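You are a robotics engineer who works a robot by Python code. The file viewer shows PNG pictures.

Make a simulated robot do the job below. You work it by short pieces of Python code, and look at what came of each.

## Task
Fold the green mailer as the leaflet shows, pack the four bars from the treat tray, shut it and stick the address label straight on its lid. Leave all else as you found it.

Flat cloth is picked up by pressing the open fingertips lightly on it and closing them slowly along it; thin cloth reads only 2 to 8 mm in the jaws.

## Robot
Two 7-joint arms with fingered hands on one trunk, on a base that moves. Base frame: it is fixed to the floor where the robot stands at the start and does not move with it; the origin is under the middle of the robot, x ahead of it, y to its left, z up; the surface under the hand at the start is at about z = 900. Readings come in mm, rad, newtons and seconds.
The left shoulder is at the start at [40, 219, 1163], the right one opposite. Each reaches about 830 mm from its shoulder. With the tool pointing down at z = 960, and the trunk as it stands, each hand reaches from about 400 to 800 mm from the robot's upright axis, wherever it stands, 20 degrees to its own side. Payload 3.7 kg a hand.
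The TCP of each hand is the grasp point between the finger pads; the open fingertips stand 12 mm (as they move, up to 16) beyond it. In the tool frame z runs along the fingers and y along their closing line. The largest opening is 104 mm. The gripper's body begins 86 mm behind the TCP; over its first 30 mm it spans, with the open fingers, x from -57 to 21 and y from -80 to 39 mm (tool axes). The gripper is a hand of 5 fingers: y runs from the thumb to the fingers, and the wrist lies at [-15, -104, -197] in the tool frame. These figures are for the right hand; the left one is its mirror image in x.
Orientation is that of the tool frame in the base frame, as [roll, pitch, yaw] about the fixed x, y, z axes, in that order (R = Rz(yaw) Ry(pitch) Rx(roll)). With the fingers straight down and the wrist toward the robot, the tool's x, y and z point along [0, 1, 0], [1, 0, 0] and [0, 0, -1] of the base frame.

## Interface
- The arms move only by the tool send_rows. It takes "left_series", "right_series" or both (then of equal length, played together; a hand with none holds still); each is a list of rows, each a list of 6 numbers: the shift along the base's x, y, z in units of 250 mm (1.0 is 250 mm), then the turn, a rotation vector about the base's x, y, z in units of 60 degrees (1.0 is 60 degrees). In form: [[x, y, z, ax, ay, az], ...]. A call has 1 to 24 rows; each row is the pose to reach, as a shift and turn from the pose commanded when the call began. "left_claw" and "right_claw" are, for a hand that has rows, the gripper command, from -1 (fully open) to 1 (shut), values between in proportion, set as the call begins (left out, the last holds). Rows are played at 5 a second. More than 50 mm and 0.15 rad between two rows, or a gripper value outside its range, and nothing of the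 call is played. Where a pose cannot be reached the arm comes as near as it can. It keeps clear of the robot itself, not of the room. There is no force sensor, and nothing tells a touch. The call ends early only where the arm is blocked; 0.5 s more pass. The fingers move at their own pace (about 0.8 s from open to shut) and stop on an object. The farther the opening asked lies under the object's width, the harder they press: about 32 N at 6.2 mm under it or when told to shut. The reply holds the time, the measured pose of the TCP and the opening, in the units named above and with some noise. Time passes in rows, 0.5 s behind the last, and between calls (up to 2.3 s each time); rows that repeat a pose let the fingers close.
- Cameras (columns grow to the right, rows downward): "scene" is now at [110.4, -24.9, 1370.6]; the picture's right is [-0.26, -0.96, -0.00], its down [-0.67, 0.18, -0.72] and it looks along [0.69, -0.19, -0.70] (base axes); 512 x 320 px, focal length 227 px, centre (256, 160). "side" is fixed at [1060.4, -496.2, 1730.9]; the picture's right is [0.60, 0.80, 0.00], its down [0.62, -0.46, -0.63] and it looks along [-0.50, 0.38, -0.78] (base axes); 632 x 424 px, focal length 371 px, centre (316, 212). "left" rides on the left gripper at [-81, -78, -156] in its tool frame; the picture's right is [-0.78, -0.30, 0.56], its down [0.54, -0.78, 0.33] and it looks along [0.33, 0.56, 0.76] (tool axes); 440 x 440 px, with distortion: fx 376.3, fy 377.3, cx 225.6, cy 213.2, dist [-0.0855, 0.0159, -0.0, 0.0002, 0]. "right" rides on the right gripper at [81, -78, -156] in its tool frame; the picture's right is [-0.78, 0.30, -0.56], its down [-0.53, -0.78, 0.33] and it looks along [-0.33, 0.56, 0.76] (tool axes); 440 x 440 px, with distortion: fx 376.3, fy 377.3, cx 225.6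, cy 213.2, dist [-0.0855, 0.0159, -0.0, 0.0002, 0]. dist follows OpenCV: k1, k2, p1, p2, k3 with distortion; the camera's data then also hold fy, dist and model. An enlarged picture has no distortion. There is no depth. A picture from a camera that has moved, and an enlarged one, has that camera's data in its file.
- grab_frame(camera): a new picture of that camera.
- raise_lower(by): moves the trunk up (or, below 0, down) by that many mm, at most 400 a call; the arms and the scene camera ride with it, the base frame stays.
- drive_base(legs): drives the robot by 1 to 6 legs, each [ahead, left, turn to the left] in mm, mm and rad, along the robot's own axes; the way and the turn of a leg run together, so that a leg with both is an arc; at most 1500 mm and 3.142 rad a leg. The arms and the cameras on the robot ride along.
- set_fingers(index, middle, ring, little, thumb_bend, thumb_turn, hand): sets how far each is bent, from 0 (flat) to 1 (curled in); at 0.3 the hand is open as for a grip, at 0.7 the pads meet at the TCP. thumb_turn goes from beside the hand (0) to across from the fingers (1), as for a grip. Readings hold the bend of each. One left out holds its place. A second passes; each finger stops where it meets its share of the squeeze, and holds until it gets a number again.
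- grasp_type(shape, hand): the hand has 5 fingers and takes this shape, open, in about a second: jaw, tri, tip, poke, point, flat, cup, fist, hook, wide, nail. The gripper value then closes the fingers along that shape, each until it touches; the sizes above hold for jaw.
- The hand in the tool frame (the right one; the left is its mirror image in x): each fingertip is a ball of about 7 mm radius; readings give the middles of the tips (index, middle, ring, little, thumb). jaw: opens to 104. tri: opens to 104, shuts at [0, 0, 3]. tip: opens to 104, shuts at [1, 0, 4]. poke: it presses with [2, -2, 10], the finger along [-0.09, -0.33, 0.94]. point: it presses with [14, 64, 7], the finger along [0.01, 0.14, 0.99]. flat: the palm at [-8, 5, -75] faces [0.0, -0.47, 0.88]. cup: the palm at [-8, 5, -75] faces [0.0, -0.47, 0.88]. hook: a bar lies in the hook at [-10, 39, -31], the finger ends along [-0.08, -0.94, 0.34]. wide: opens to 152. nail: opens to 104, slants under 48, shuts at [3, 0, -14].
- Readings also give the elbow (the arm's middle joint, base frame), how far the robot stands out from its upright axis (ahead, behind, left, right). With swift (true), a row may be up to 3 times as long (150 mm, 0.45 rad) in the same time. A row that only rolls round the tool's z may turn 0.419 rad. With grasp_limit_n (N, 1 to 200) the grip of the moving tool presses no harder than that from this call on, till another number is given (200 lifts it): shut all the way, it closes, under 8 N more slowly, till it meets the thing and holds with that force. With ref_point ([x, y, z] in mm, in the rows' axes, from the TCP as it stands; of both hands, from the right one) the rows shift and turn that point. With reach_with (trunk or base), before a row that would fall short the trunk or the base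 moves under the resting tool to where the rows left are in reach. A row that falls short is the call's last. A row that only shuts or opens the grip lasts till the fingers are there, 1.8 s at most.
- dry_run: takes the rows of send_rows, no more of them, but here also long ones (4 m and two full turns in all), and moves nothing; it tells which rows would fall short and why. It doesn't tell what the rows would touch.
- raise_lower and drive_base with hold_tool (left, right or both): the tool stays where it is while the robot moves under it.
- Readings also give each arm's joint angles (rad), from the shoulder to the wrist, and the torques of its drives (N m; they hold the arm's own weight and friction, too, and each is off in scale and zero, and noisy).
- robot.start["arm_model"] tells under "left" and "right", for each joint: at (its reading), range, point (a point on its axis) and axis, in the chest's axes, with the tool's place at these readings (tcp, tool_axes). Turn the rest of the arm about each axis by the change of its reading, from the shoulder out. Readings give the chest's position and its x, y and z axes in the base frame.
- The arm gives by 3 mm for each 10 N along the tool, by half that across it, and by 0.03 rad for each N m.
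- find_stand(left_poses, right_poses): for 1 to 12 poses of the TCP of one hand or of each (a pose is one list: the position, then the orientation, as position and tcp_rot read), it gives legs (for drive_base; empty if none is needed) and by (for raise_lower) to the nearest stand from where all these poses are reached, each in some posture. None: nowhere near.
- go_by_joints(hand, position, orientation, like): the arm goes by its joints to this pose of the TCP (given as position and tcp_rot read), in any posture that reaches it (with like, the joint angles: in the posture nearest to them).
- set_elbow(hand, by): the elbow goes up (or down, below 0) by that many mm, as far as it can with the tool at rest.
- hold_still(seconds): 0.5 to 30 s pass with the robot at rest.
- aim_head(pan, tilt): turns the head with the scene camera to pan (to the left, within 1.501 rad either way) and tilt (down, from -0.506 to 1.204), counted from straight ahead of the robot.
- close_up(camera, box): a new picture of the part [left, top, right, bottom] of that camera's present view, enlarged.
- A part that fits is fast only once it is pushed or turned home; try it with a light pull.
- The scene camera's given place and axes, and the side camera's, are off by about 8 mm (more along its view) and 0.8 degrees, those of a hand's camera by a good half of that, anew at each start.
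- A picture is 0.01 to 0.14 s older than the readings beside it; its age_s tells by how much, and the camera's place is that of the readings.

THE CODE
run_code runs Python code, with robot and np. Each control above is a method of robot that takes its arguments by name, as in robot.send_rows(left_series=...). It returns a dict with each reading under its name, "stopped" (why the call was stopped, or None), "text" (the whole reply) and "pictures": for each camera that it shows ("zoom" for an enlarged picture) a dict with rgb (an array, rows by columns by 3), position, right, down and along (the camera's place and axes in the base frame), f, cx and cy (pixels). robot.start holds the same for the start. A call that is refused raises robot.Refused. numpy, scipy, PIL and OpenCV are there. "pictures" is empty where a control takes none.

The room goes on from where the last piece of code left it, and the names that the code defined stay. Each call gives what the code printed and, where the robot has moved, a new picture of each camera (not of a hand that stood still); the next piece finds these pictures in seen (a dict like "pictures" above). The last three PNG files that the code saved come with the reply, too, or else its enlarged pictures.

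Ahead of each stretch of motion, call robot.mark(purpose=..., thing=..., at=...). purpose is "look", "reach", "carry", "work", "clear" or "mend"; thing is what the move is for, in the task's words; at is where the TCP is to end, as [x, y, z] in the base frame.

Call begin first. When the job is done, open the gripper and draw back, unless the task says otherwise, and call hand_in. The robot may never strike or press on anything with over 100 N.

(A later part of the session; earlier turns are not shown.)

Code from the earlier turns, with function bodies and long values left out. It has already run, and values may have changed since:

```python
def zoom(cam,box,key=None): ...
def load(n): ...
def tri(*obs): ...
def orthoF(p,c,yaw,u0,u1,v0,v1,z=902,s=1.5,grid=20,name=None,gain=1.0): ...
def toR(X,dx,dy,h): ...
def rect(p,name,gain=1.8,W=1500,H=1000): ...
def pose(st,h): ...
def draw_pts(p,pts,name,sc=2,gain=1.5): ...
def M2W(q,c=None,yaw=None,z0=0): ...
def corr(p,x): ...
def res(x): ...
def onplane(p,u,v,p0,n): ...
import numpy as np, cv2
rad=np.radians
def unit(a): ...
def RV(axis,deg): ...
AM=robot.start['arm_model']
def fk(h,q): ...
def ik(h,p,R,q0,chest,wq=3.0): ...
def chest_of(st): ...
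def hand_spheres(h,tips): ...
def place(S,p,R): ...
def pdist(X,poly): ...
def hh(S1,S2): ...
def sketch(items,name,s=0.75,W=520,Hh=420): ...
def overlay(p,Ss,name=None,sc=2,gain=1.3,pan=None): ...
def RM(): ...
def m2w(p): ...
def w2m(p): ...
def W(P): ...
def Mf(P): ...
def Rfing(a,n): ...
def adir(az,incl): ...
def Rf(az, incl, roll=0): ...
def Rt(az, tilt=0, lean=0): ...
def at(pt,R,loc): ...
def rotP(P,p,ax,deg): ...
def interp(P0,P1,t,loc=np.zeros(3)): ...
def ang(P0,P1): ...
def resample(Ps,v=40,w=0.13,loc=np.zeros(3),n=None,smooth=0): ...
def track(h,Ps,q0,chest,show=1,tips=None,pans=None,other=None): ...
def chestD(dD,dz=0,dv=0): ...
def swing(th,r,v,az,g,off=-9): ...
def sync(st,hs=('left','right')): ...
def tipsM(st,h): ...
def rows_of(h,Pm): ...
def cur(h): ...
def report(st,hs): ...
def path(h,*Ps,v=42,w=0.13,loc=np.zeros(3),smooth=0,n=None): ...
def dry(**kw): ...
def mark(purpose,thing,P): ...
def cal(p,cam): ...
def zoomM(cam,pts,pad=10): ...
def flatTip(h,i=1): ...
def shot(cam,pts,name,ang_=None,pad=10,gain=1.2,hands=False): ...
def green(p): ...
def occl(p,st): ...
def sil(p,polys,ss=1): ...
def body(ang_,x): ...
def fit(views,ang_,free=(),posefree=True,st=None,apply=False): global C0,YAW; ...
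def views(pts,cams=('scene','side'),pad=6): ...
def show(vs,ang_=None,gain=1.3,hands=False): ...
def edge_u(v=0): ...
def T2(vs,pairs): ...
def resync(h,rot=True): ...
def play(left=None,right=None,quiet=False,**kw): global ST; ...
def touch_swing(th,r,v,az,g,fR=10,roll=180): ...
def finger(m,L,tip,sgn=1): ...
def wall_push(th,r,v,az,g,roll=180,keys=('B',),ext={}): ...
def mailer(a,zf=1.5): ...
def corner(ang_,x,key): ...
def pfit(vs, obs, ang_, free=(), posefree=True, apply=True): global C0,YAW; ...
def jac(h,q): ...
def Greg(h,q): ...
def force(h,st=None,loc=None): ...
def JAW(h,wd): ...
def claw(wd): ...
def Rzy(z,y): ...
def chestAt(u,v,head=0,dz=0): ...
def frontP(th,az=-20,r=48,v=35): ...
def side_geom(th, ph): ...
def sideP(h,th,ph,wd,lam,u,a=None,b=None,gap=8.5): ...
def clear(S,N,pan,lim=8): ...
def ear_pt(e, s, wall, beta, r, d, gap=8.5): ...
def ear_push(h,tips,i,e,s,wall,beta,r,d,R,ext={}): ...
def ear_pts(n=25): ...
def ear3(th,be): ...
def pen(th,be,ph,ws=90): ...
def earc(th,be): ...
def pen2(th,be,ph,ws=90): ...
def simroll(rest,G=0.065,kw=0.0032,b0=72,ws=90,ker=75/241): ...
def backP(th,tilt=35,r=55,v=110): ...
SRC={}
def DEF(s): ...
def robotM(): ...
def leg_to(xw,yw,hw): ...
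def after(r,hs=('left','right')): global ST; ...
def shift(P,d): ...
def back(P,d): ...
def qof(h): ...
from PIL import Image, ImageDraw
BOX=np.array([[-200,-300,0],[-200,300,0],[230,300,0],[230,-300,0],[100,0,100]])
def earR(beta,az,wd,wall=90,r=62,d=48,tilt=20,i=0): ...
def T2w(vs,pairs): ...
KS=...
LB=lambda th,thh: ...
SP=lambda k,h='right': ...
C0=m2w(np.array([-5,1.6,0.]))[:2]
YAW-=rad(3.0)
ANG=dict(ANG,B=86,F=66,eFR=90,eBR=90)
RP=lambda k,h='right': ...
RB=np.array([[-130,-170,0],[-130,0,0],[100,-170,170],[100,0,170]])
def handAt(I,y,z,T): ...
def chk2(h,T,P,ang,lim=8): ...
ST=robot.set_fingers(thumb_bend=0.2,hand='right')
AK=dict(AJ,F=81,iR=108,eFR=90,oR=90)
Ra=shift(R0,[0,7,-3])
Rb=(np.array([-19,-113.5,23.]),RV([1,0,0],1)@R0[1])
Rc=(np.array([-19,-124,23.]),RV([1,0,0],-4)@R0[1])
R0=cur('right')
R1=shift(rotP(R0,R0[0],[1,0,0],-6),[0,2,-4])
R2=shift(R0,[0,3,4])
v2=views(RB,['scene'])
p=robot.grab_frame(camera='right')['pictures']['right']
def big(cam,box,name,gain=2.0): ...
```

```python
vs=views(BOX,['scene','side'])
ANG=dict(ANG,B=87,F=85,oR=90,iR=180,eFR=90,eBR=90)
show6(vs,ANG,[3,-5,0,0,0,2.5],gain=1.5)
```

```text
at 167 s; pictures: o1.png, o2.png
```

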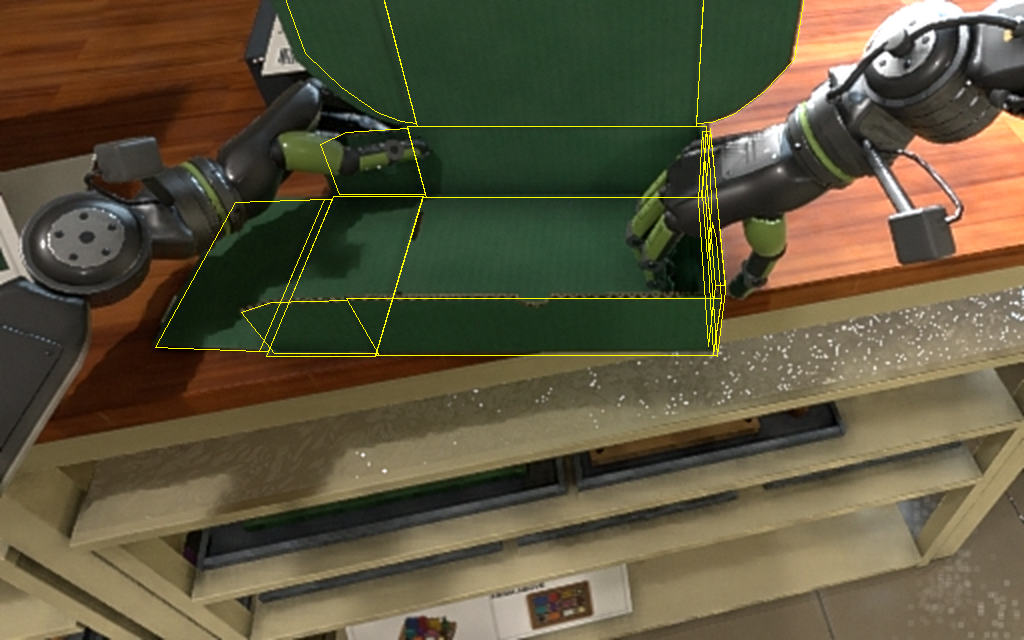

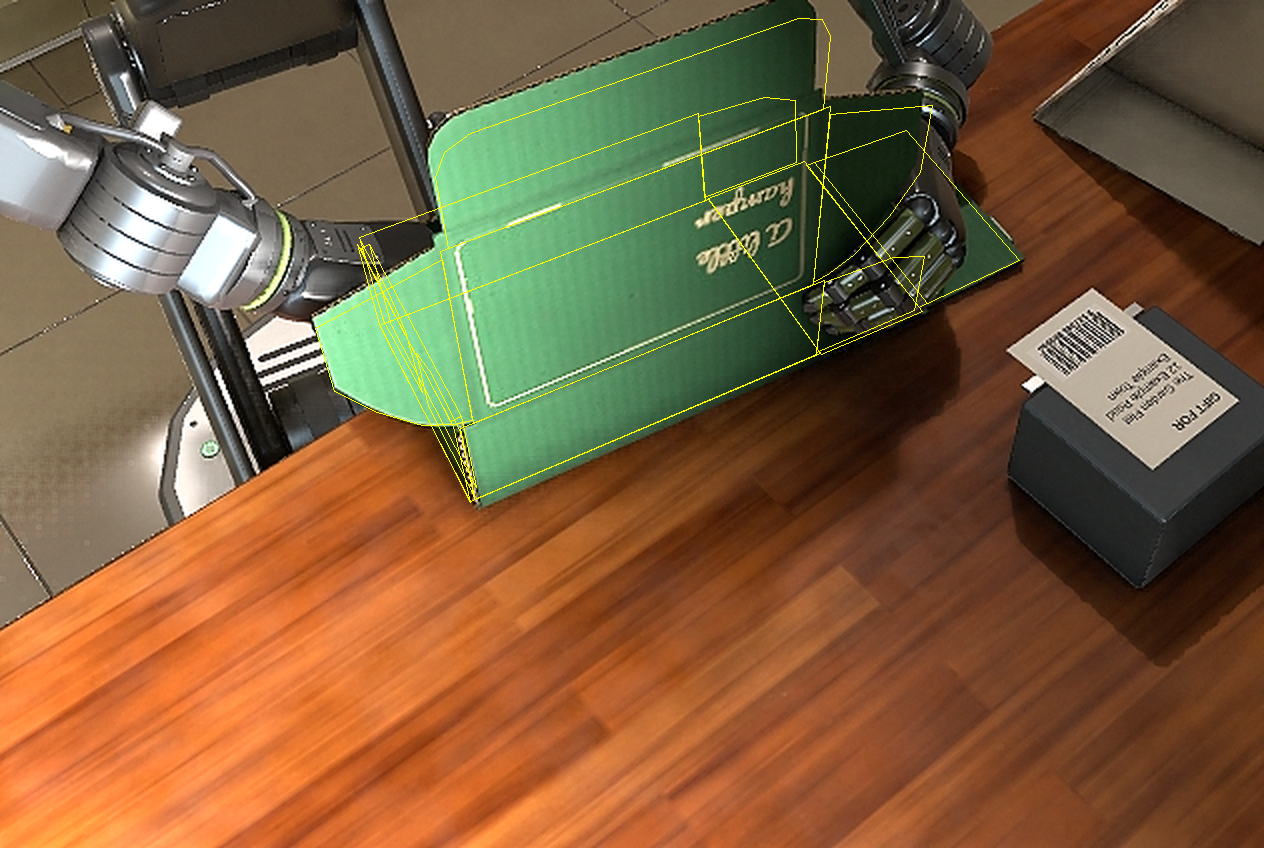

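```python
import types
for k,v in SRC.items():
    pass
seen_src=set()
for k,v in SRC.items():
    if v not in seen_src:
        seen_src.add(v); print(v); print('#---')
from PIL import Image
for cam in ('scene','side'):
    r=robot.grab_frame(camera=cam); p=r['pictures'][cam]
    Image.fromarray(p['rgb']).resize((p['rgb'].shape[1]*2,p['rgb'].shape[0]*2),Image.LANCZOS).save(cam+'_full.png')
```

```text
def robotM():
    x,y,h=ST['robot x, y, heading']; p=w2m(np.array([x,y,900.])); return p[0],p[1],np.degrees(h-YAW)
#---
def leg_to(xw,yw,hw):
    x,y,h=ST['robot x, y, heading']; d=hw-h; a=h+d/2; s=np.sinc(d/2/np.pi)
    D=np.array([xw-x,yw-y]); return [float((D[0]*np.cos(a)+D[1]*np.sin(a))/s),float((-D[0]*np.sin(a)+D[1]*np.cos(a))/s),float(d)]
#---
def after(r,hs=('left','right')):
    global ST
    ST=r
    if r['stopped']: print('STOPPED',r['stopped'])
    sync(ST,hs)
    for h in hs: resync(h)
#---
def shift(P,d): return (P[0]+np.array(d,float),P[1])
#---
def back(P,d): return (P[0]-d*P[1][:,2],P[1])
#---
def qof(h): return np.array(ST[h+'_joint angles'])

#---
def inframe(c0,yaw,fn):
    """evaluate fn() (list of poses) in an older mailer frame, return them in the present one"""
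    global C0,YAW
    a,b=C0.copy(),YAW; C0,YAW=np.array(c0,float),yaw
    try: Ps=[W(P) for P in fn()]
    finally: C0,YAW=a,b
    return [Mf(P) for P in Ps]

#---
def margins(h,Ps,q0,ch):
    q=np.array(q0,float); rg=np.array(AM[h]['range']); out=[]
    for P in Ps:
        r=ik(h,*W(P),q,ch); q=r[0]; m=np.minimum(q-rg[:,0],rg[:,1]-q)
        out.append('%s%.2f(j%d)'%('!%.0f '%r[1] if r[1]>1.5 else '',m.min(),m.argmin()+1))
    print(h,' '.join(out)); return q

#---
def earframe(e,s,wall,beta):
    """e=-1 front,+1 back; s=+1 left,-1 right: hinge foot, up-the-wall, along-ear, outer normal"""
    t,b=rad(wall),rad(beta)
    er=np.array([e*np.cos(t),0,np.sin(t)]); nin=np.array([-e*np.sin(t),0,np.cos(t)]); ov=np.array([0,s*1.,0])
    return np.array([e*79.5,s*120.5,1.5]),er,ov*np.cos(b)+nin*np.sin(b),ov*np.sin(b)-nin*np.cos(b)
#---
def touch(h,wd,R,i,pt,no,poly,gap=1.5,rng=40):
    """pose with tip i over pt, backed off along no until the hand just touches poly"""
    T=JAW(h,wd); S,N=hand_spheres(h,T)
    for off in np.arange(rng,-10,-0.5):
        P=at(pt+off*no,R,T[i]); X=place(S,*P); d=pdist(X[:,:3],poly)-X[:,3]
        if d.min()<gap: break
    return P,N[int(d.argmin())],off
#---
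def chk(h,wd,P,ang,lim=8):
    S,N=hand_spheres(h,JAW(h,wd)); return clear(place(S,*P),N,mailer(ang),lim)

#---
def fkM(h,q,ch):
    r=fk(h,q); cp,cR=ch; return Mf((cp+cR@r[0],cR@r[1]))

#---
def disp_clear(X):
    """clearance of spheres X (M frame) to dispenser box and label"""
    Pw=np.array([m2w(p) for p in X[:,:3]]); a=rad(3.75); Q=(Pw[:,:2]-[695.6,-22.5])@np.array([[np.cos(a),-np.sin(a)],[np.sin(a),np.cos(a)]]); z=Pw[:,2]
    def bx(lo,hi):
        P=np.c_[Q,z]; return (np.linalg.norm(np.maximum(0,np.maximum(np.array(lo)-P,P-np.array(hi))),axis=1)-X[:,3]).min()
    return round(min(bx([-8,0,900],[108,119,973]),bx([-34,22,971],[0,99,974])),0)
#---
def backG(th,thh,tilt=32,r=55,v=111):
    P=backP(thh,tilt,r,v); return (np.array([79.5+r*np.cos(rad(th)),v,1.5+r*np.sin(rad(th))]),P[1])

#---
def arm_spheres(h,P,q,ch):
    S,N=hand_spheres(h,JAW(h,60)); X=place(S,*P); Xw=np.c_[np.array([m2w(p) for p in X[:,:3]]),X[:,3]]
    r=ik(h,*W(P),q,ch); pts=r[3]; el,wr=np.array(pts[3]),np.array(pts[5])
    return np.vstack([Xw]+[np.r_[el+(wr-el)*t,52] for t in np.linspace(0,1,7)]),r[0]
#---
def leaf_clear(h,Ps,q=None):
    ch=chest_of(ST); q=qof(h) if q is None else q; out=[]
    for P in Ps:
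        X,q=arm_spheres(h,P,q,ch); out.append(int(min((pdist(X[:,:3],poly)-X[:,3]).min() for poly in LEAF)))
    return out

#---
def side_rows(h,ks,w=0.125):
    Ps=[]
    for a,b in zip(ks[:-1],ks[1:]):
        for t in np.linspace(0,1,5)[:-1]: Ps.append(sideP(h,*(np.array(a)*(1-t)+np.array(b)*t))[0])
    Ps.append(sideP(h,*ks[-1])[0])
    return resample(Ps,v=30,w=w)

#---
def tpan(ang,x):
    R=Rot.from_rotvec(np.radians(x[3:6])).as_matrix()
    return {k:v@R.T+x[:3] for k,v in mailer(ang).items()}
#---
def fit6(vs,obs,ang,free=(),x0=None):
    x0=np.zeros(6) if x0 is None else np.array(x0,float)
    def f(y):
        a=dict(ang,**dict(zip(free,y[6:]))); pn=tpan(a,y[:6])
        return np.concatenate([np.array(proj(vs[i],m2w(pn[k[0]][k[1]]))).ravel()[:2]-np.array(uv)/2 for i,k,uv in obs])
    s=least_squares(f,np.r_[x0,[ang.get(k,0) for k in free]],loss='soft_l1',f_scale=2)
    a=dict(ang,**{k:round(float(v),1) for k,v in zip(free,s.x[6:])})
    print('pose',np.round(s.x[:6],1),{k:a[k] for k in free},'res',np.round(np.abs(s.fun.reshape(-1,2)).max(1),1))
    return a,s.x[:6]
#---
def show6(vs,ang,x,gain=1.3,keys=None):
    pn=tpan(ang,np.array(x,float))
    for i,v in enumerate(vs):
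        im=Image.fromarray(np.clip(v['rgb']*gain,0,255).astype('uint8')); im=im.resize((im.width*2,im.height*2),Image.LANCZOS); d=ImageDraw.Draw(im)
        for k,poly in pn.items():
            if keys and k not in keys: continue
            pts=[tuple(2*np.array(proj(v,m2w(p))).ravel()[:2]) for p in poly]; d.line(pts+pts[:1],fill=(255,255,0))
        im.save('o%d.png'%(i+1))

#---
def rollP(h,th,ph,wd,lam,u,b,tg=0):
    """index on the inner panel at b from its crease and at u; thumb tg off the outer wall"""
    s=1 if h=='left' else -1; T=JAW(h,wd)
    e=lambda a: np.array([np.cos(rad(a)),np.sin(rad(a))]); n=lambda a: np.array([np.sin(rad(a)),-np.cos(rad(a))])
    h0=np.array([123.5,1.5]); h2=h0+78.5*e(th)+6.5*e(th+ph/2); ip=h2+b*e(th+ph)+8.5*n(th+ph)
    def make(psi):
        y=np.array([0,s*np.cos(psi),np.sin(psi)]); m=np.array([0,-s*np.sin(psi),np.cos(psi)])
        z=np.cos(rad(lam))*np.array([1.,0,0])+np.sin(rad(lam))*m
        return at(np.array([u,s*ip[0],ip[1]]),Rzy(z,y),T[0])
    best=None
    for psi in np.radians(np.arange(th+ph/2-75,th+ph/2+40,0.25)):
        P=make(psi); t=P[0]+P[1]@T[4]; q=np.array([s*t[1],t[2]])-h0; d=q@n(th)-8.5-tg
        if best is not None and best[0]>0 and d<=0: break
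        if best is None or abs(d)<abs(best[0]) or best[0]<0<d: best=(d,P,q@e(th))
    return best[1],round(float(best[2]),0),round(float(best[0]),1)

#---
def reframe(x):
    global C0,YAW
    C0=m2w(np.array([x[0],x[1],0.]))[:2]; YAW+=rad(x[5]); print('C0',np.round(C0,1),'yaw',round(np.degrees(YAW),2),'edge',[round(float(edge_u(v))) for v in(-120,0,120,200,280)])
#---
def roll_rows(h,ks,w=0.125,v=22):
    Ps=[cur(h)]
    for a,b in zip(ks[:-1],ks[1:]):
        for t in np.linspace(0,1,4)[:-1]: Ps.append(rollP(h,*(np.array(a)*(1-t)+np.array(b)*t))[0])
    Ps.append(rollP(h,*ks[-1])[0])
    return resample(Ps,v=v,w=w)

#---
at 167 s; pictures: scene_full.png, side_full.png
```

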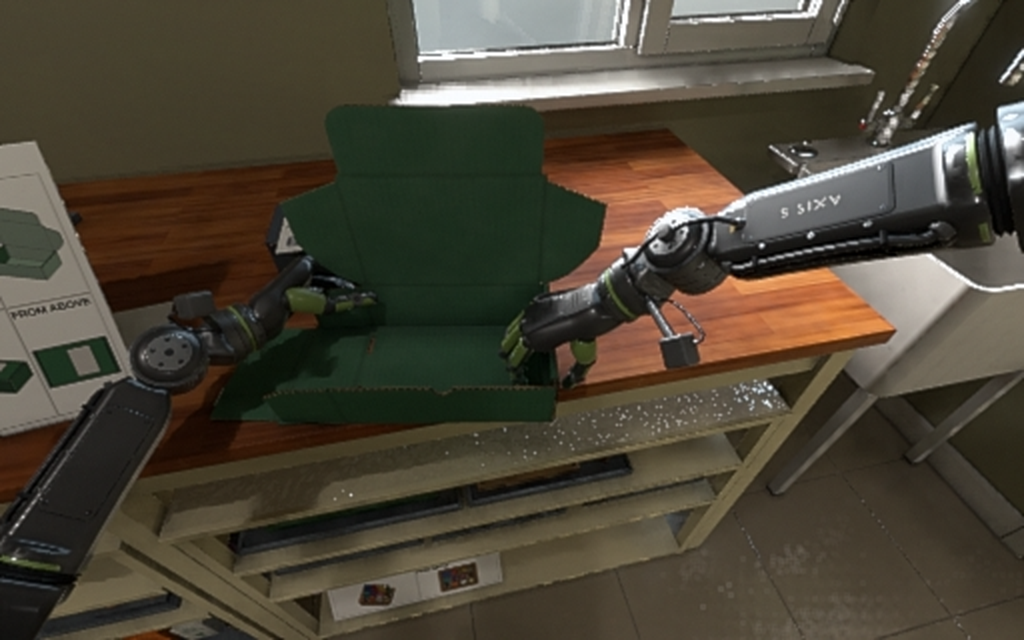

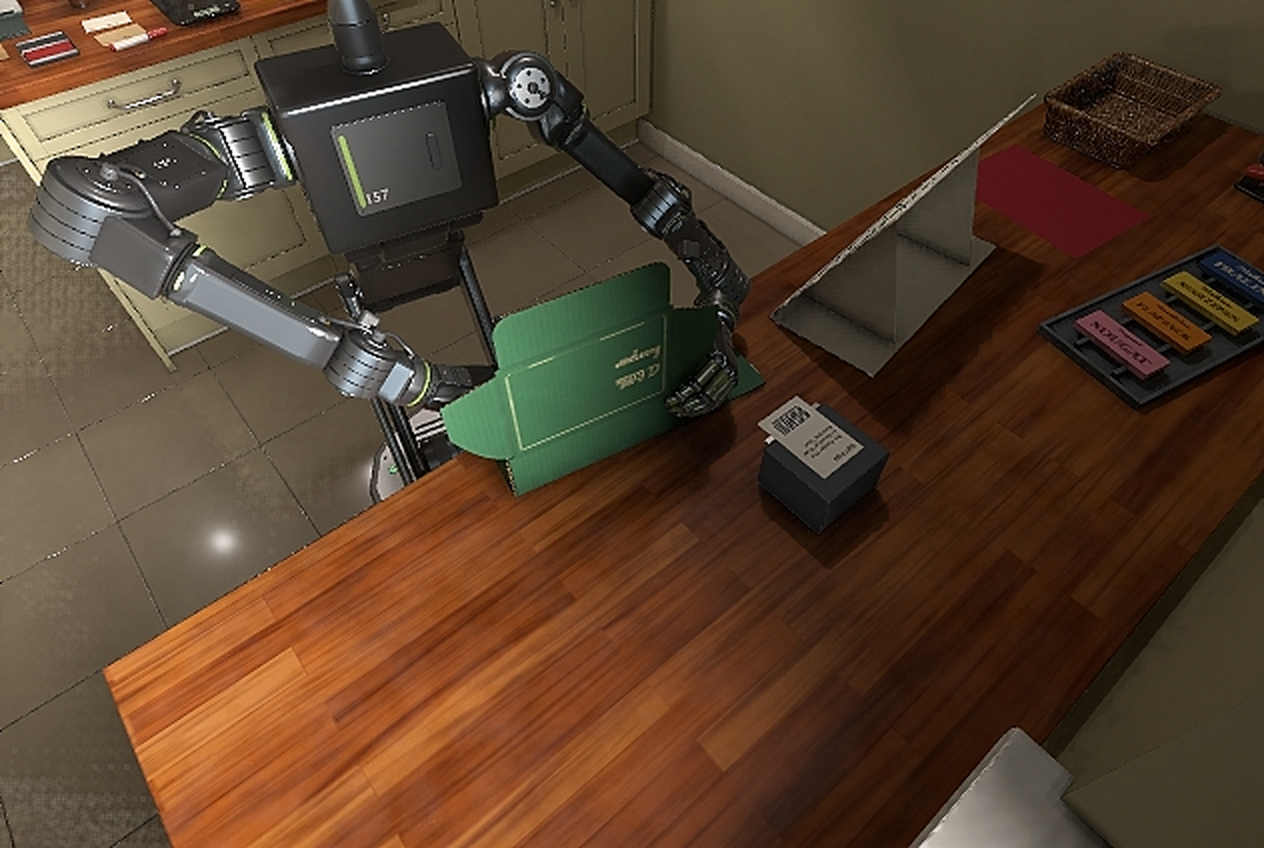

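```python
pn=mailer(ANG)
for k,v in pn.items(): print(k, np.round(v,0).tolist())
vs=views(BOX)
show6(vs,ANG,[4,-5,0,0,0,3])
report(ST,['left','right'])
print(robotM())
print(AM['left']['range'],AM['right']['range'])
```

```text
base [[-80.0, -124.0, 2.0], [80.0, -124.0, 2.0], [80.0, 124.0, 2.0], [-80.0, 124.0, 2.0]]
F [[-80.0, -120.0, 2.0], [-86.0, -120.0, 79.0], [-86.0, 120.0, 79.0], [-80.0, 120.0, 2.0]]
eFL [[-80.0, 120.0, 4.0], [-86.0, 120.0, 77.0], [-86.0, 171.0, 73.0], [-85.0, 195.0, 61.0], [-80.0, 195.0, 4.0]]
eFR [[-80.0, -120.0, 4.0], [-86.0, -120.0, 77.0], [-35.0, -120.0, 78.0], [-10.0, -120.0, 67.0], [-5.0, -120.0, 11.0]]
B [[80.0, -120.0, 2.0], [84.0, -120.0, 79.0], [84.0, 120.0, 79.0], [80.0, 120.0, 2.0]]
eBL [[80.0, 120.0, 4.0], [83.0, 120.0, 77.0], [83.0, 171.0, 73.0], [83.0, 195.0, 61.0], [80.0, 195.0, 4.0]]
eBR [[80.0, -120.0, 4.0], [83.0, -120.0, 77.0], [33.0, -120.0, 76.0], [8.0, -120.0, 65.0], [5.0, -120.0, 8.0]]
lid [[84.0, -112.0, 79.0], [92.0, -112.0, 233.0], [92.0, 112.0, 233.0], [84.0, 112.0, 79.0]]
tuck [[92.0, -108.0, 233.0], [94.0, -108.0, 286.0], [95.0, -102.0, 300.0], [95.0, -88.0, 306.0], [95.0, 88.0, 306.0], [95.0, 102.0, 300.0], [94.0, 108.0, 286.0], [92.0, 108.0, 233.0]]
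fL [[84.0, 112.0, 82.0], [91.0, 112.0, 227.0], [90.0, 181.0, 203.0], [87.0, 181.0, 147.0], [86.0, 163.0, 117.0], [84.0, 141.0, 93.0], [84.0, 124.0, 84.0]]
fR [[84.0, -112.0, 82.0], [91.0, -112.0, 227.0], [83.0, -181.0, 203.0], [80.0, -181.0, 147.0], [80.0, -163.0, 117.0], [81.0, -141.0, 93.0], [83.0, -124.0, 84.0]]
oL [[-80.0, 124.0, 2.0], [80.0, 124.0, 2.0], [80.0, 202.0, 2.0], [-80.0, 202.0, 2.0]]
sL [[-76.0, 202.0, 2.0], [76.0, 202.0, 2.0], [76.0, 208.0, 2.0], [-76.0, 208.0, 2.0]]
iL [[-76.0, 208.0, 2.0], [76.0, 208.0, 2.0], [74.0, 285.0, 2.0], [-74.0, 285.0, 2.0]]
oR [[-80.0, -124.0, 2.0], [80.0, -124.0, 2.0], [80.0, -124.0, 80.0], [-80.0, -124.0, 80.0]]
sR [[-76.0, -124.0, 80.0], [76.0, -124.0, 80.0], [76.0, -117.0, 80.0], [-76.0, -117.0, 80.0]]
iR [[-76.0, -117.0, 80.0], [76.0, -117.0, 80.0], [74.0, -117.0, 4.0], [-74.0, -117.0, 4.0]]
left tcp [ 82.2 112.6  66.3] dev [ 0.2 -0.1  0.2] rot [-0.2  0.1 -0.1] w 0.3 q [ 0.36  0.69 -0.23  1.64  1.69 -0.61  0.15] elb [-354.  319.   39.]
   tips [[89.7, 107.5, 71.9], [89.8, 115.1, 58.2], [89.4, 124.7, 42.6], [92.5, 143.5, 35.3], [77.8, 109.3, 63.1]] bend [0.7, 0.71, 0.71, 0.71, 0.7, 1.0]
right tcp [ -19.7 -120.6   27.3] dev [-0.7  0.4  0.3] rot [-0.2  0.3 -0.2] w 39.5 q [ 2.05  0.45 -2.43  1.73 -0.18  0.44  1.75] elb [-159. -435.  383.]
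   tips [[-25.1, -93.1, 26.6], [-8.5, -93.5, 26.6], [8.5, -93.7, 31.0], [22.2, -93.3, 42.7], [-19.6, -148.1, 21.7]] bend [0.55, 0.55, 0.55, 0.55, 0.55, 1.0]
(np.float64(-474.98706220427937), np.float64(-104.99357483543636), np.float64(2.4207718213740694))
[[-1.15192, 2.96706], [-0.40143, 2.56563], [-2.56563, 2.56563], [0.03491, 2.51327], [-2.86234, 2.86234], [-2.00713, 2.00713], [-3.00197, 3.00197]] [[-1.15192, 2.96706], [-0.40143, 2.56563], [-2.56563, 2.56563], [0.03491, 2.51327], [-2.86234, 2.86234], [-2.00713, 2.00713], [-3.00197, 3.00197]]
at 167 s; pictures: o1.png, o2.png
```

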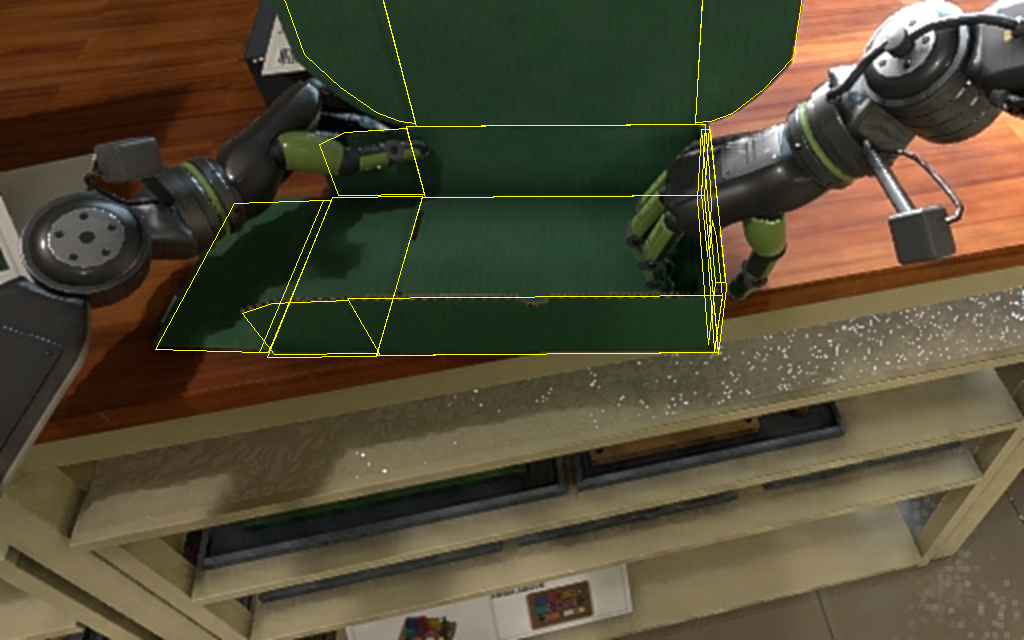

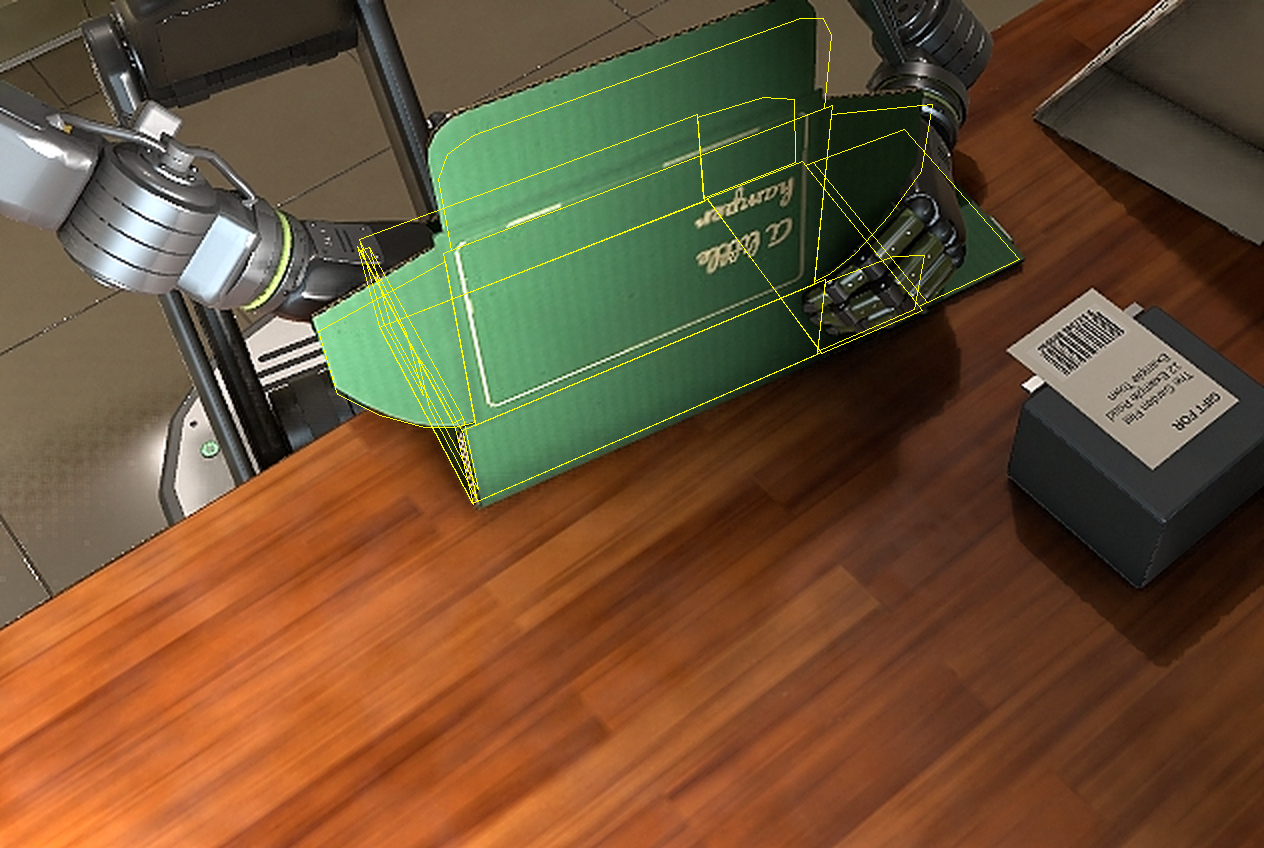

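```python
reframe([4,-5,0,0,0,3]); ANG.update(lid=5,F=86,B=88)
report(ST,['left','right'])
PL,PR=cur('left'),cur('right')
print(np.round(PL[1].T,2)); print(np.round(PR[1].T,2))
print(np.round(JAW('left',0),1), np.round(JAW('right',104),1))
S,N=hand_spheres('left',JAW('left',3)); 
import collections
print(collections.Counter(N))
for n in sorted(set(N)):
    X=S[[i for i,k in enumerate(N) if k==n]]; print(n,np.round(X[:,:3].min(0)),np.round(X[:,:3].max(0)),X[:,3].min(),X[:,3].max())
print(np.round(Rt(0,0,0).T,2),np.round(Rt(90,10,0).T,2),np.round(Rf(0,20).T,2))
print(hh.__doc__, clear.__doc__, Rt.__doc__, Rf.__doc__, play.__doc__, touch.__doc__, sideP.__doc__)
print(KS)
```

```text
C0 [ 456.6 -167.2] yaw -7.9 edge [-29, -54, -79, -95, -112]
left tcp [ 84.3 113.3  66.3] dev [ 0.2 -0.1  0.2] rot [-0.2  0.1 -0.1] w 0.3 q [ 0.36  0.69 -0.23  1.64  1.69 -0.61  0.15] elb [-340.  342.   39.]
   tips [[91.5, 107.9, 71.9], [91.9, 115.4, 58.2], [92.1, 125.0, 42.6], [96.2, 143.7, 35.3], [79.7, 110.2, 63.1]] bend [0.7, 0.71, 0.71, 0.71, 0.7, 1.0]
right tcp [ -29.7 -114.2   27.3] dev [-0.7  0.5  0.3] rot [-0.2  0.3 -0.2] w 39.5 q [ 2.05  0.45 -2.43  1.73 -0.18  0.44  1.75] elb [-185. -421.  383.]
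   tips [[-33.7, -86.5, 26.6], [-17.1, -87.8, 26.6], [-0.2, -88.9, 31.0], [13.6, -89.1, 42.7], [-31.0, -141.6, 21.7]] bend [0.55, 0.55, 0.55, 0.55, 0.55, 1.0]
[[ 0.25  0.44 -0.86]
 [ 0.94  0.09  0.33]
 [ 0.22 -0.89 -0.39]]
[[-1.    0.06 -0.03]
 [ 0.05  0.99  0.1 ]
 [ 0.04  0.1  -0.99]]
[[ -6.   7.   4.]
 [ 11.   7.   4.]
 [ 27.   8.   0.]
 [ 42.  10. -12.]
 [ -0.  -8.   3.]] [[  6.   58.5   3. ]
 [-11.   59.    4. ]
 [-28.   60.    0. ]
 [-43.   57.  -19. ]
 [  0.  -59.5   2. ]]
Counter({'palm': 28, 'th': 13, 'idx': 12, 'mid': 12, 'ring': 12, 'lit': 12, 'cam': 5, 'flange': 3, 'idxT': 1, 'midT': 1, 'ringT': 1, 'litT': 1, 'thT': 1, 'wrist': 1})
cam [ -85.  -86. -167.] [ -20.  -78. -160.] 6.0 22.0
flange [  15.  -80. -165.] [  15.  -56. -133.] 34.0 38.0
idx [-12.  12. -77.] [-7. 30. -2.] 7.5 10.0
idxT [-6.  8.  4.] [-6.  8.  4.] 7.0 7.0
lit [ 43.  15. -82.] [ 48.  24. -18.] 7.5 10.0
litT [ 42.  11. -12.] [ 42.  11. -12.] 7.0 7.0
mid [  9.  13. -81.] [11. 33. -2.] 7.5 10.0
midT [11.  9.  4.] [11.  9.  4.] 7.0 7.0
palm [ -11.  -36. -113.] [ 45.  27. -80.] 13.0 17.0
ring [ 27.  15. -80.] [29. 31. -5.] 7.5 10.0
ringT [27. 10.  0.] [27. 10.  0.] 7.0 7.0
th [ -3. -31. -94.] [ -0. -14.  -5.] 8.0 16.0
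thT [-0. -9.  3.] [-0. -9.  3.] 7.5 7.5
wrist [  15. -104. -197.] [  15. -104. -197.] 55.0 55.0
[[ 0.  1.  0.]
 [ 1.  0.  0.]
 [ 0.  0. -1.]] [[-1.    0.    0.  ]
 [ 0.    0.98  0.17]
 [ 0.    0.17 -0.98]] [[ 0.    1.    0.  ]
 [ 0.94  0.    0.34]
 [ 0.34  0.   -0.94]]
None None None None None pose with tip i over pt, backed off along no until the hand just touches poly None
[(0, 0, 66, 20, -62, 58), (12, 0, 66, 21, -61, 58), (25, 4, 66, 22, -60, 58), (40, 10, 66, 25, -58, 58), (55, 16, 66, 29, -56, 58), (70, 22, 66, 35, -54, 58), (84, 30, 66, 42, -52, 57), (87, 55, 66, 52, -50, 52), (88, 90, 66, 65, -47, 44), (88, 125, 45, 78, -44, 40), (90, 155, 25, 85, -44, 38), (90, 180, 9, 88, -44, 36)]
at 167 s; pictures: none, as the robot has not moved
```

```python
DEF('''
def handR(az,tilt,roll=0):
    z=adir(az,tilt); y=np.array([-np.sin(rad(az)),np.cos(rad(az)),0.]); R=Rzy(z,y)
    return R@Rot.from_rotvec([0,0,rad(roll)]).as_matrix()
''')
DEF('''
def pokeP(e,beta,az,tilt,wd,i,r=58,d=52,wall=88,roll=0,h='left'):
    f,er,al,no=earframe(e,1,wall,beta); key='eBL' if e>0 else 'eFL'
    a=dict(ANG); a[key]=beta; a['B' if e>0 else 'F']=wall
    return touch(h,wd,handR(az,tilt,roll),i,f+r*er+d*al,no,mailer(a)[key])
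''')
print(np.round(adir(-90,30),2), np.round(handR(-76,23,-19).T,2), np.round(handR(-76,23,19).T,2))
PL0,PR0=cur('left'),cur('right')
C_now,Y_now=C0.copy(),YAW
TGT=(np.array([458.,-310.]),rad(7.5))
ch=chest_of(ST)
def holdR(u=0,v=-5,z=14,tilt=10,az=90): 
    return (np.array([u,v,z],float),Rt(az,tilt,0))
C0,YAW=TGT[0].copy(),TGT[1]
try:
    print('robot',np.round(robotM()),'edge',[round(float(edge_u(v))) for v in(-120,0,120,200,280)])
    qR=qof('right'); qL=qof('left')
    # carry
    def fr(t): return (C_now*(1-t)+TGT[0]*t, Y_now*(1-t)+TGT[1]*t)
    HR=holdR()
    cl=[inframe(*fr(t),lambda:[PL0])[0] for t in np.linspace(0,1,6)]
    cr=inframe(C_now,Y_now,lambda:resample([PR0,shift(PR0,[0,0,75]),shift(HR,[0,0,85]),HR]))+[inframe(*fr(t),lambda:[HR])[0] for t in np.linspace(0,1,6)]
    qL1=margins('left',cl,qL,ch); qR1=margins('right',cr,qR,ch); print(np.round(qL1,2),np.round(qR1,2))
    print('leaf',leaf_clear('left',cl))
    BK=[(0,-76,26),(20,-76,28),(45,-74,32),(70,-70,36),(90,-68,40),(112,-64,42),(135,-60,44)]
    bk=[]
    for b,az,t in BK:
        P,n,off=pokeP(1,b,az,t,50,0); bk.append(P)
        print(b,np.round(P[0]),n,off,chk('left',50,P,dict(ANG,eBL=b),10))
    qL2=margins('left',bk,qL1,ch); print(np.round(qL2,2),leaf_clear('left',bk,qL1))
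    FK=[(0,-70,36),(20,-72,36),(45,-75,38),(70,-80,40),(90,-85,40),(112,-88,40),(135,-90,40)]
    fk_=[]
    for b,az,t in FK:
        P,n,off=pokeP(-1,b,az,t,50,4,wall=86); fk_.append(P)
        print(b,np.round(P[0]),n,off,chk('left',50,P,dict(ANG,eBL=72,eFL=b),10))
    qL3=margins('left',fk_[::-1],qL2,ch); print(np.round(qL3,2))
finally:
    C0,YAW=C_now.copy(),Y_now
```

```text
[ 0.   -0.87 -0.5 ] [[-0.41  0.28 -0.87]
 [ 0.89  0.35 -0.3 ]
 [ 0.22 -0.89 -0.39]] [[ 0.23  0.44 -0.87]
 [ 0.95  0.11  0.3 ]
 [ 0.22 -0.89 -0.39]]
robot [-469.  198.  -16.] edge [-53, -45, -37, -32, -27]
left 0.88(j4) 0.79(j4) 0.72(j4) 0.65(j4) 0.60(j4) 0.55(j2)
right 0.19(j3) 0.26(j3) 0.35(j3) 0.43(j3) 0.49(j3) 0.49(j3) 0.50(j3) 0.52(j3) 0.57(j3) 0.62(j3) 0.66(j3) 0.70(j3) 0.73(j3)
[ 0.22  0.15 -0.19  1.94  0.48 -0.69  0.82] [ 1.57  0.51 -1.84  1.19 -0.62  1.12  1.65]
leaf [45, 77, 111, 145, 180, 216]
0 [ 59. 173.  57.] ringT 10.5 ['eBL:ringT -0']
20 [ 38. 173.  58.] idxT 8.0 ['eBL:idxT -0']
45 [ 18. 163.  59.] idxT 8.0 ['eBL:idxT -0']
70 [  3. 144.  60.] idxT 8.5 ['eBL:idxT -0']
90 [ -3. 125.  61.] idxT 8.5 ['eBL:idxT -0']
112 [ -2. 102.  61.] idxT 8.0 ['eBL:idxT -0']
135 [ 7. 81. 61.] idxT 8.0 ['eBL:idxT -0']
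left 0.36(j4) 0.28(j4) 0.21(j4) 0.18(j4) 0.20(j4) 0.27(j4) 0.30(j2)
[ 0.34 -0.1  -0.6   2.13 -0.44 -1.63  1.5 ] [212, 230, 251, 277, 300, 325, 334]
0 [-63. 188.  62.] thT 9.0 ['eFL:thT -0']
20 [-44. 187.  63.] thT 8.5 ['eFL:thT -0']
45 [-22. 176.  65.] thT 8.5 ['eFL:thT -0']
70 [ -6. 156.  66.] thT 8.5 ['eFL:thT -0', 'eBL:idxT 5']
90 [  1. 137.  67.] thT 9.0 ['eFL:thT -0', 'eBL:idx -9']
112 [  0. 114.  66.] thT 8.5 ['eFL:thT -0', 'eBL:mid -10']
135 [-8. 94. 66.] thT 8.5 ['eFL:thT -0', 'eBL:ring -8']
left 0.30(j4) 0.28(j4) 0.23(j4) 0.16(j4) 0.06(j4) !18 0.04(j4) !34 0.04(j4)
[ 0.11  0.49 -0.5   2.47  0.01 -1.31  1.72]
at 167 s; pictures: none, as the robot has not moved
```

```python
KR=[(89,25,50,43,-51,26,4),(90,75,50,60,-48,30,3),(90,110,50,74,-45,34,1),(90,134,36,80,-44,34,0),(90,158,20,86,-44,34,0)]
sd=[sideP('left',*k)[0] for k in KS[:6]]; rl=[rollP('left',*k)[0] for k in KR]
for P in sd+rl: print(np.round(P[0]),np.round(P[1][:,2],2),np.round(P[1][:,1],2),'wrist',np.round(P[0]+P[1]@[15,-104,-197]))
def scan(h,Ps,q0,ch):
    q=np.array(q0,float); rg=np.array(AM[h]['range']); ms=[]; qs=[]
    for P in Ps:
        r=ik(h,*W(P),q,ch); q=r[0]; m=np.minimum(q-rg[:,0],rg[:,1]-q); ms.append((m.min() if r[1]<1.5 else -r[1],m.argmin()+1)); qs.append(q)
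    k=min(ms); return '%.2f(j%d@%d)'%(k[0],k[1],ms.index(k)),np.array(qs)
ears=resample([PL0]+bk+[shift(bk[-1],[-30,110,10])]+fk_,v=40,w=0.2)
flap=resample(sd+rl,v=40,w=0.2)
for u,v,hd in [(-480,-75,0),(-520,0,0),(-480,0,0),(-520,60,0),(-560,60,0),(-520,120,-10),(-560,200,-15),(-500,-40,10),(-520,-120,10)]:
    c=chestAt(u,v,hd)
    a,qa=scan('left',ears,qof('left'),c)
    b,qb=scan('left',flap,[-0.1,0.1,-0.5,1.6,1.3,1.2,0.4],c)
    b2,qb2=scan('left',resample([fk_[-1],shift(fk_[-1],[-60,120,20]),shift(sd[0],[-50,0,0])],v=40,w=0.2)+flap,qa[-1],c)
    r,qr=scan('right',[HR],qof('right'),c)
    print((u,v,hd),'ears',a,np.round(qa[-1],1),'flap+',b,np.round(qb[0],1),np.round(qb[-1],1),'flap-',b2,np.round(qb2[-1],1),'R',r)
```

```text
[-67. 222. -12.] [0.94 0.03 0.34] [ 0.    1.   -0.07] wrist [-247.  112.  -85.]
[-66. 223.   9.] [ 0.93 -0.05  0.36] [0.   0.99 0.14] wrist [-244.  131.  -89.]
[-65. 218.  33.] [ 0.93 -0.15  0.34] [0.   0.92 0.4 ] wrist [-242.  157.  -89.]
[-63. 205.  58.] [ 0.91 -0.29  0.31] [0.   0.73 0.68] wrist [-235.  194.  -83.]
[-61. 185.  79.] [ 0.87 -0.43  0.23] [0.   0.47 0.88] wrist [-226.  232.  -64.]
[-58. 160.  93.] [ 0.82 -0.57  0.09] [0.   0.15 0.99] wrist [-211.  268.  -29.]
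[-52. 135.  84.] [ 0.73 -0.67 -0.12] [-0.   -0.17  0.98] wrist [-186.  296.    7.]
[-46. 119.  81.] [ 0.5  -0.69 -0.53] [ 0.   -0.61  0.79] wrist [-132.  324.  107.]
[-41. 112.  65.] [ 0.28 -0.64 -0.71] [-0.   -0.74  0.67] wrist [-81. 319. 139.]
[-39. 112.  59.] [ 0.17 -0.49 -0.85] [ 0.   -0.87  0.5 ] wrist [-59. 301. 177.]
[-38. 114.  58.] [ 0.07 -0.04 -1.  ] [ 0.   -1.    0.04] wrist [-37. 225. 252.]
(-480, -75, 0) ears 0.20(j4@6) [ 0.3  0.8 -0.2  2.   1.2 -1.1  0.8] flap+ 0.61(j4@11) [-0.3  0.3 -0.4  1.8  1.3  1.2  0.4] [ 1.3  1.  -1.3  1.8 -1.2  1.2  2.2] flap- -19.84(j2@12) [ 0.8  0.8 -0.5  1.8  1.6 -1.6 -0.8] R 0.31(j3@0)
(-520, 0, 0) ears 0.24(j4@8) [ 0.5  0.6 -0.4  1.9  1.  -1.1  0.9] flap+ 0.58(j2@0) [-0.1  0.2 -0.5  1.7  1.2  1.2  0.3] [ 1.8  0.8 -2.   1.7 -0.9  0.8  2.1] flap- 0.21(j4@6) [ 1.7  0.8 -1.8  1.7 -1.   0.9  2.2] R 0.32(j3@0)
(-480, 0, 0) ears 0.11(j4@8) [ 0.4  0.6 -0.3  2.1  1.  -1.2  1. ] flap+ 0.49(j4@11) [-0.2  0.2 -0.5  1.8  1.2  1.2  0.4] [ 1.8  0.9 -1.9  1.8 -1.   0.8  2.3] flap- 0.12(j4@6) [ 1.6  0.9 -1.7  1.8 -1.2  0.9  2.4] R 0.29(j3@0)
(-520, 60, 0) ears 0.21(j4@8) [ 0.5  0.4 -0.4  1.9  0.8 -1.2  1. ] flap+ 0.24(j3@17) [-0.1  0.1 -0.6  1.6  1.2  1.3  0.3] [ 2.   0.5 -2.3  1.6 -0.4  0.6  1.9] flap- 0.10(j2@10) [ 2.   0.5 -2.2  1.6 -0.6  0.6  2. ] R 0.31(j3@0)
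(-560, 60, 0) ears 0.35(j4@8) [ 0.6  0.4 -0.4  1.8  0.9 -1.1  0.9] flap+ 0.31(j3@17) [ 0.   0.  -0.6  1.5  1.2  1.2  0.3] [ 2.   0.4 -2.3  1.4 -0.4  0.7  1.9] flap- 0.04(j2@10) [ 1.9  0.5 -2.2  1.4 -0.5  0.7  2. ] R 0.34(j3@0)
(-520, 120, -10) ears 0.08(j4@8) [ 0.4  0.3 -0.3  2.1  0.6 -1.3  1.1] flap+ 0.04(j3@17) [-0.1 -0.  -0.5  1.6  1.1  1.4  0.2] [ 2.2  0.5 -2.5  1.8 -0.2  0.4  1.9] flap- 0.04(j2@9) [ 2.2  0.5 -2.5  1.8 -0.2  0.4  1.9] R 0.36(j3@0)
(-560, 200, -15) ears 0.23(j4@8) [ 0.5  0.2 -0.4  1.9  0.5 -1.3  1.1] flap+ 0.04(j3@17) [ 0.1 -0.1 -0.6  1.4  1.1  1.5  0.2] [ 2.1  0.3 -2.5  1.6 -0.1  0.4  1.9] flap- -32.03(j7@12) [ 1.4  0.6 -1.4  1.6 -1.5  1.   2.7] R 0.29(j4@0)
(-500, -40, 10) ears 0.35(j4@8) [ 0.6  0.5 -0.5  1.8  1.1 -1.1  0.8] flap+ 0.61(j2@0) [-0.1  0.2 -0.6  1.7  1.3  1.1  0.4] [ 1.8  0.6 -1.9  1.6 -0.8  0.9  2. ] flap- 0.26(j2@12) [ 1.6  0.7 -1.7  1.6 -1.   1.   2.1] R 0.24(j3@0)
(-520, -120, 10) ears 0.53(j4@6) [ 0.7  0.6 -0.4  1.7  1.4 -1.1  0.6] flap+ 0.74(j2@0) [-0.   0.3 -0.4  1.6  1.4  1.   0.5] [ 1.6  0.7 -1.7  1.4 -0.9  1.2  1.9] flap- 0.43(j2@12) [ 1.5  0.7 -1.5  1.4 -1.   1.3  1.9] R 0.28(j3@0)
at 167 s; pictures: none, as the robot has not moved
```

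```python
HR=holdR(0,-5,13.5,8,90)
up=(PR0[0]+np.array([2,-2,80.]),PR0[1])
r1=path('right',up,v=42)
r2=resample([up,(np.array([-12,-60,104.]),HR[1]),shift(HR,[0,-4,55]),shift(HR,[0,0,10])],v=42,smooth=1)
margins('right',r1+r2+[HR],qof('right'),chest_of(ST))
for P in r2: print(np.round(P[0]),chk('right',20,P,ANG,12))
print(chk('right',2,HR,ANG,12))
S,N=hand_spheres('right',JAW('right',2)); SL,NL=hand_spheres('left',JAW('left',2))
print(hh(place(S,*HR),place(SL,*PL0)))
mark('reach','green mailer (hold its floor down)',HR)
play(right=r1)
```

```text
right 0.20(j3) 0.26(j3) 0.37(j3) 0.43(j3) 0.46(j3) 0.47(j3) 0.49(j3)
[-16. -76. 105.] []
[ -7. -40.  90.] []
[ 0. -9. 65.] ['lid:wrist 10', 'tuck:wrist 10', 'fR:wrist 7']
[ 0. -5. 24.] ['base:thT 6', 'lid:wrist 8', 'fR:wrist 1', 'table:thT 9']
['base:thT -1', 'lid:wrist 9', 'fR:wrist 2', 'table:thT 2']
85.04081921174097
right tcp [ -26.4 -117.3  105.5] dev [ 0.7 -0.6 -1.5] rot [-0.2  0.3 -0.2] w 39.5 q [ 2.19  0.49 -2.36  1.73 -0.27  0.58  1.94] elb [-212. -434.  419.]
   tips [[-30.3, -89.6, 104.8], [-13.8, -90.8, 104.9], [3.2, -91.9, 109.3], [16.9, -92.2, 120.9], [-27.7, -144.7, 99.9]] bend [0.55, 0.55, 0.55, 0.55, 0.55, 1.0]
at 168 s; pictures: scene, right, side
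```

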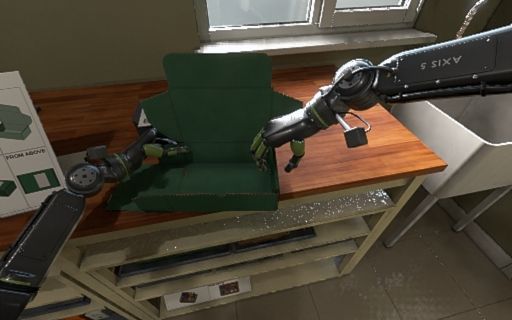

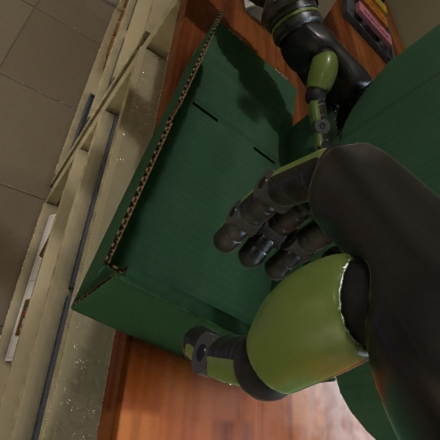

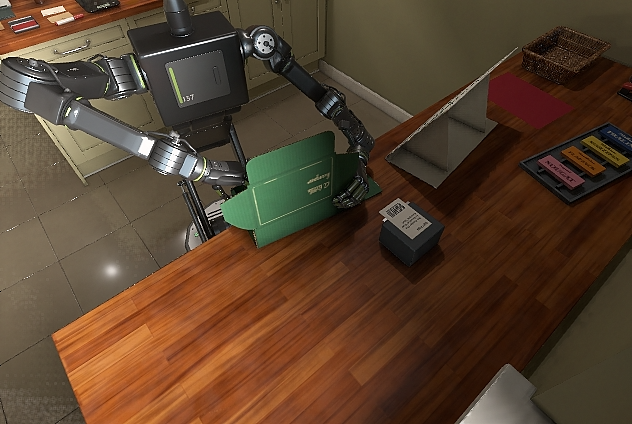

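```python
big('scene',[225,135,305,215],'a.png',2.4)
r=robot.grab_frame(camera='left'); p=r['pictures']['left']
Image.fromarray(np.clip(p['rgb']*1.8,0,255).astype('uint8')).resize((880,880),Image.LANCZOS).save('b.png')
big('right',[60,200,240,380],'c.png',1.8)
```

```text
at 168 s; pictures: a.png, b.png, c.png
```

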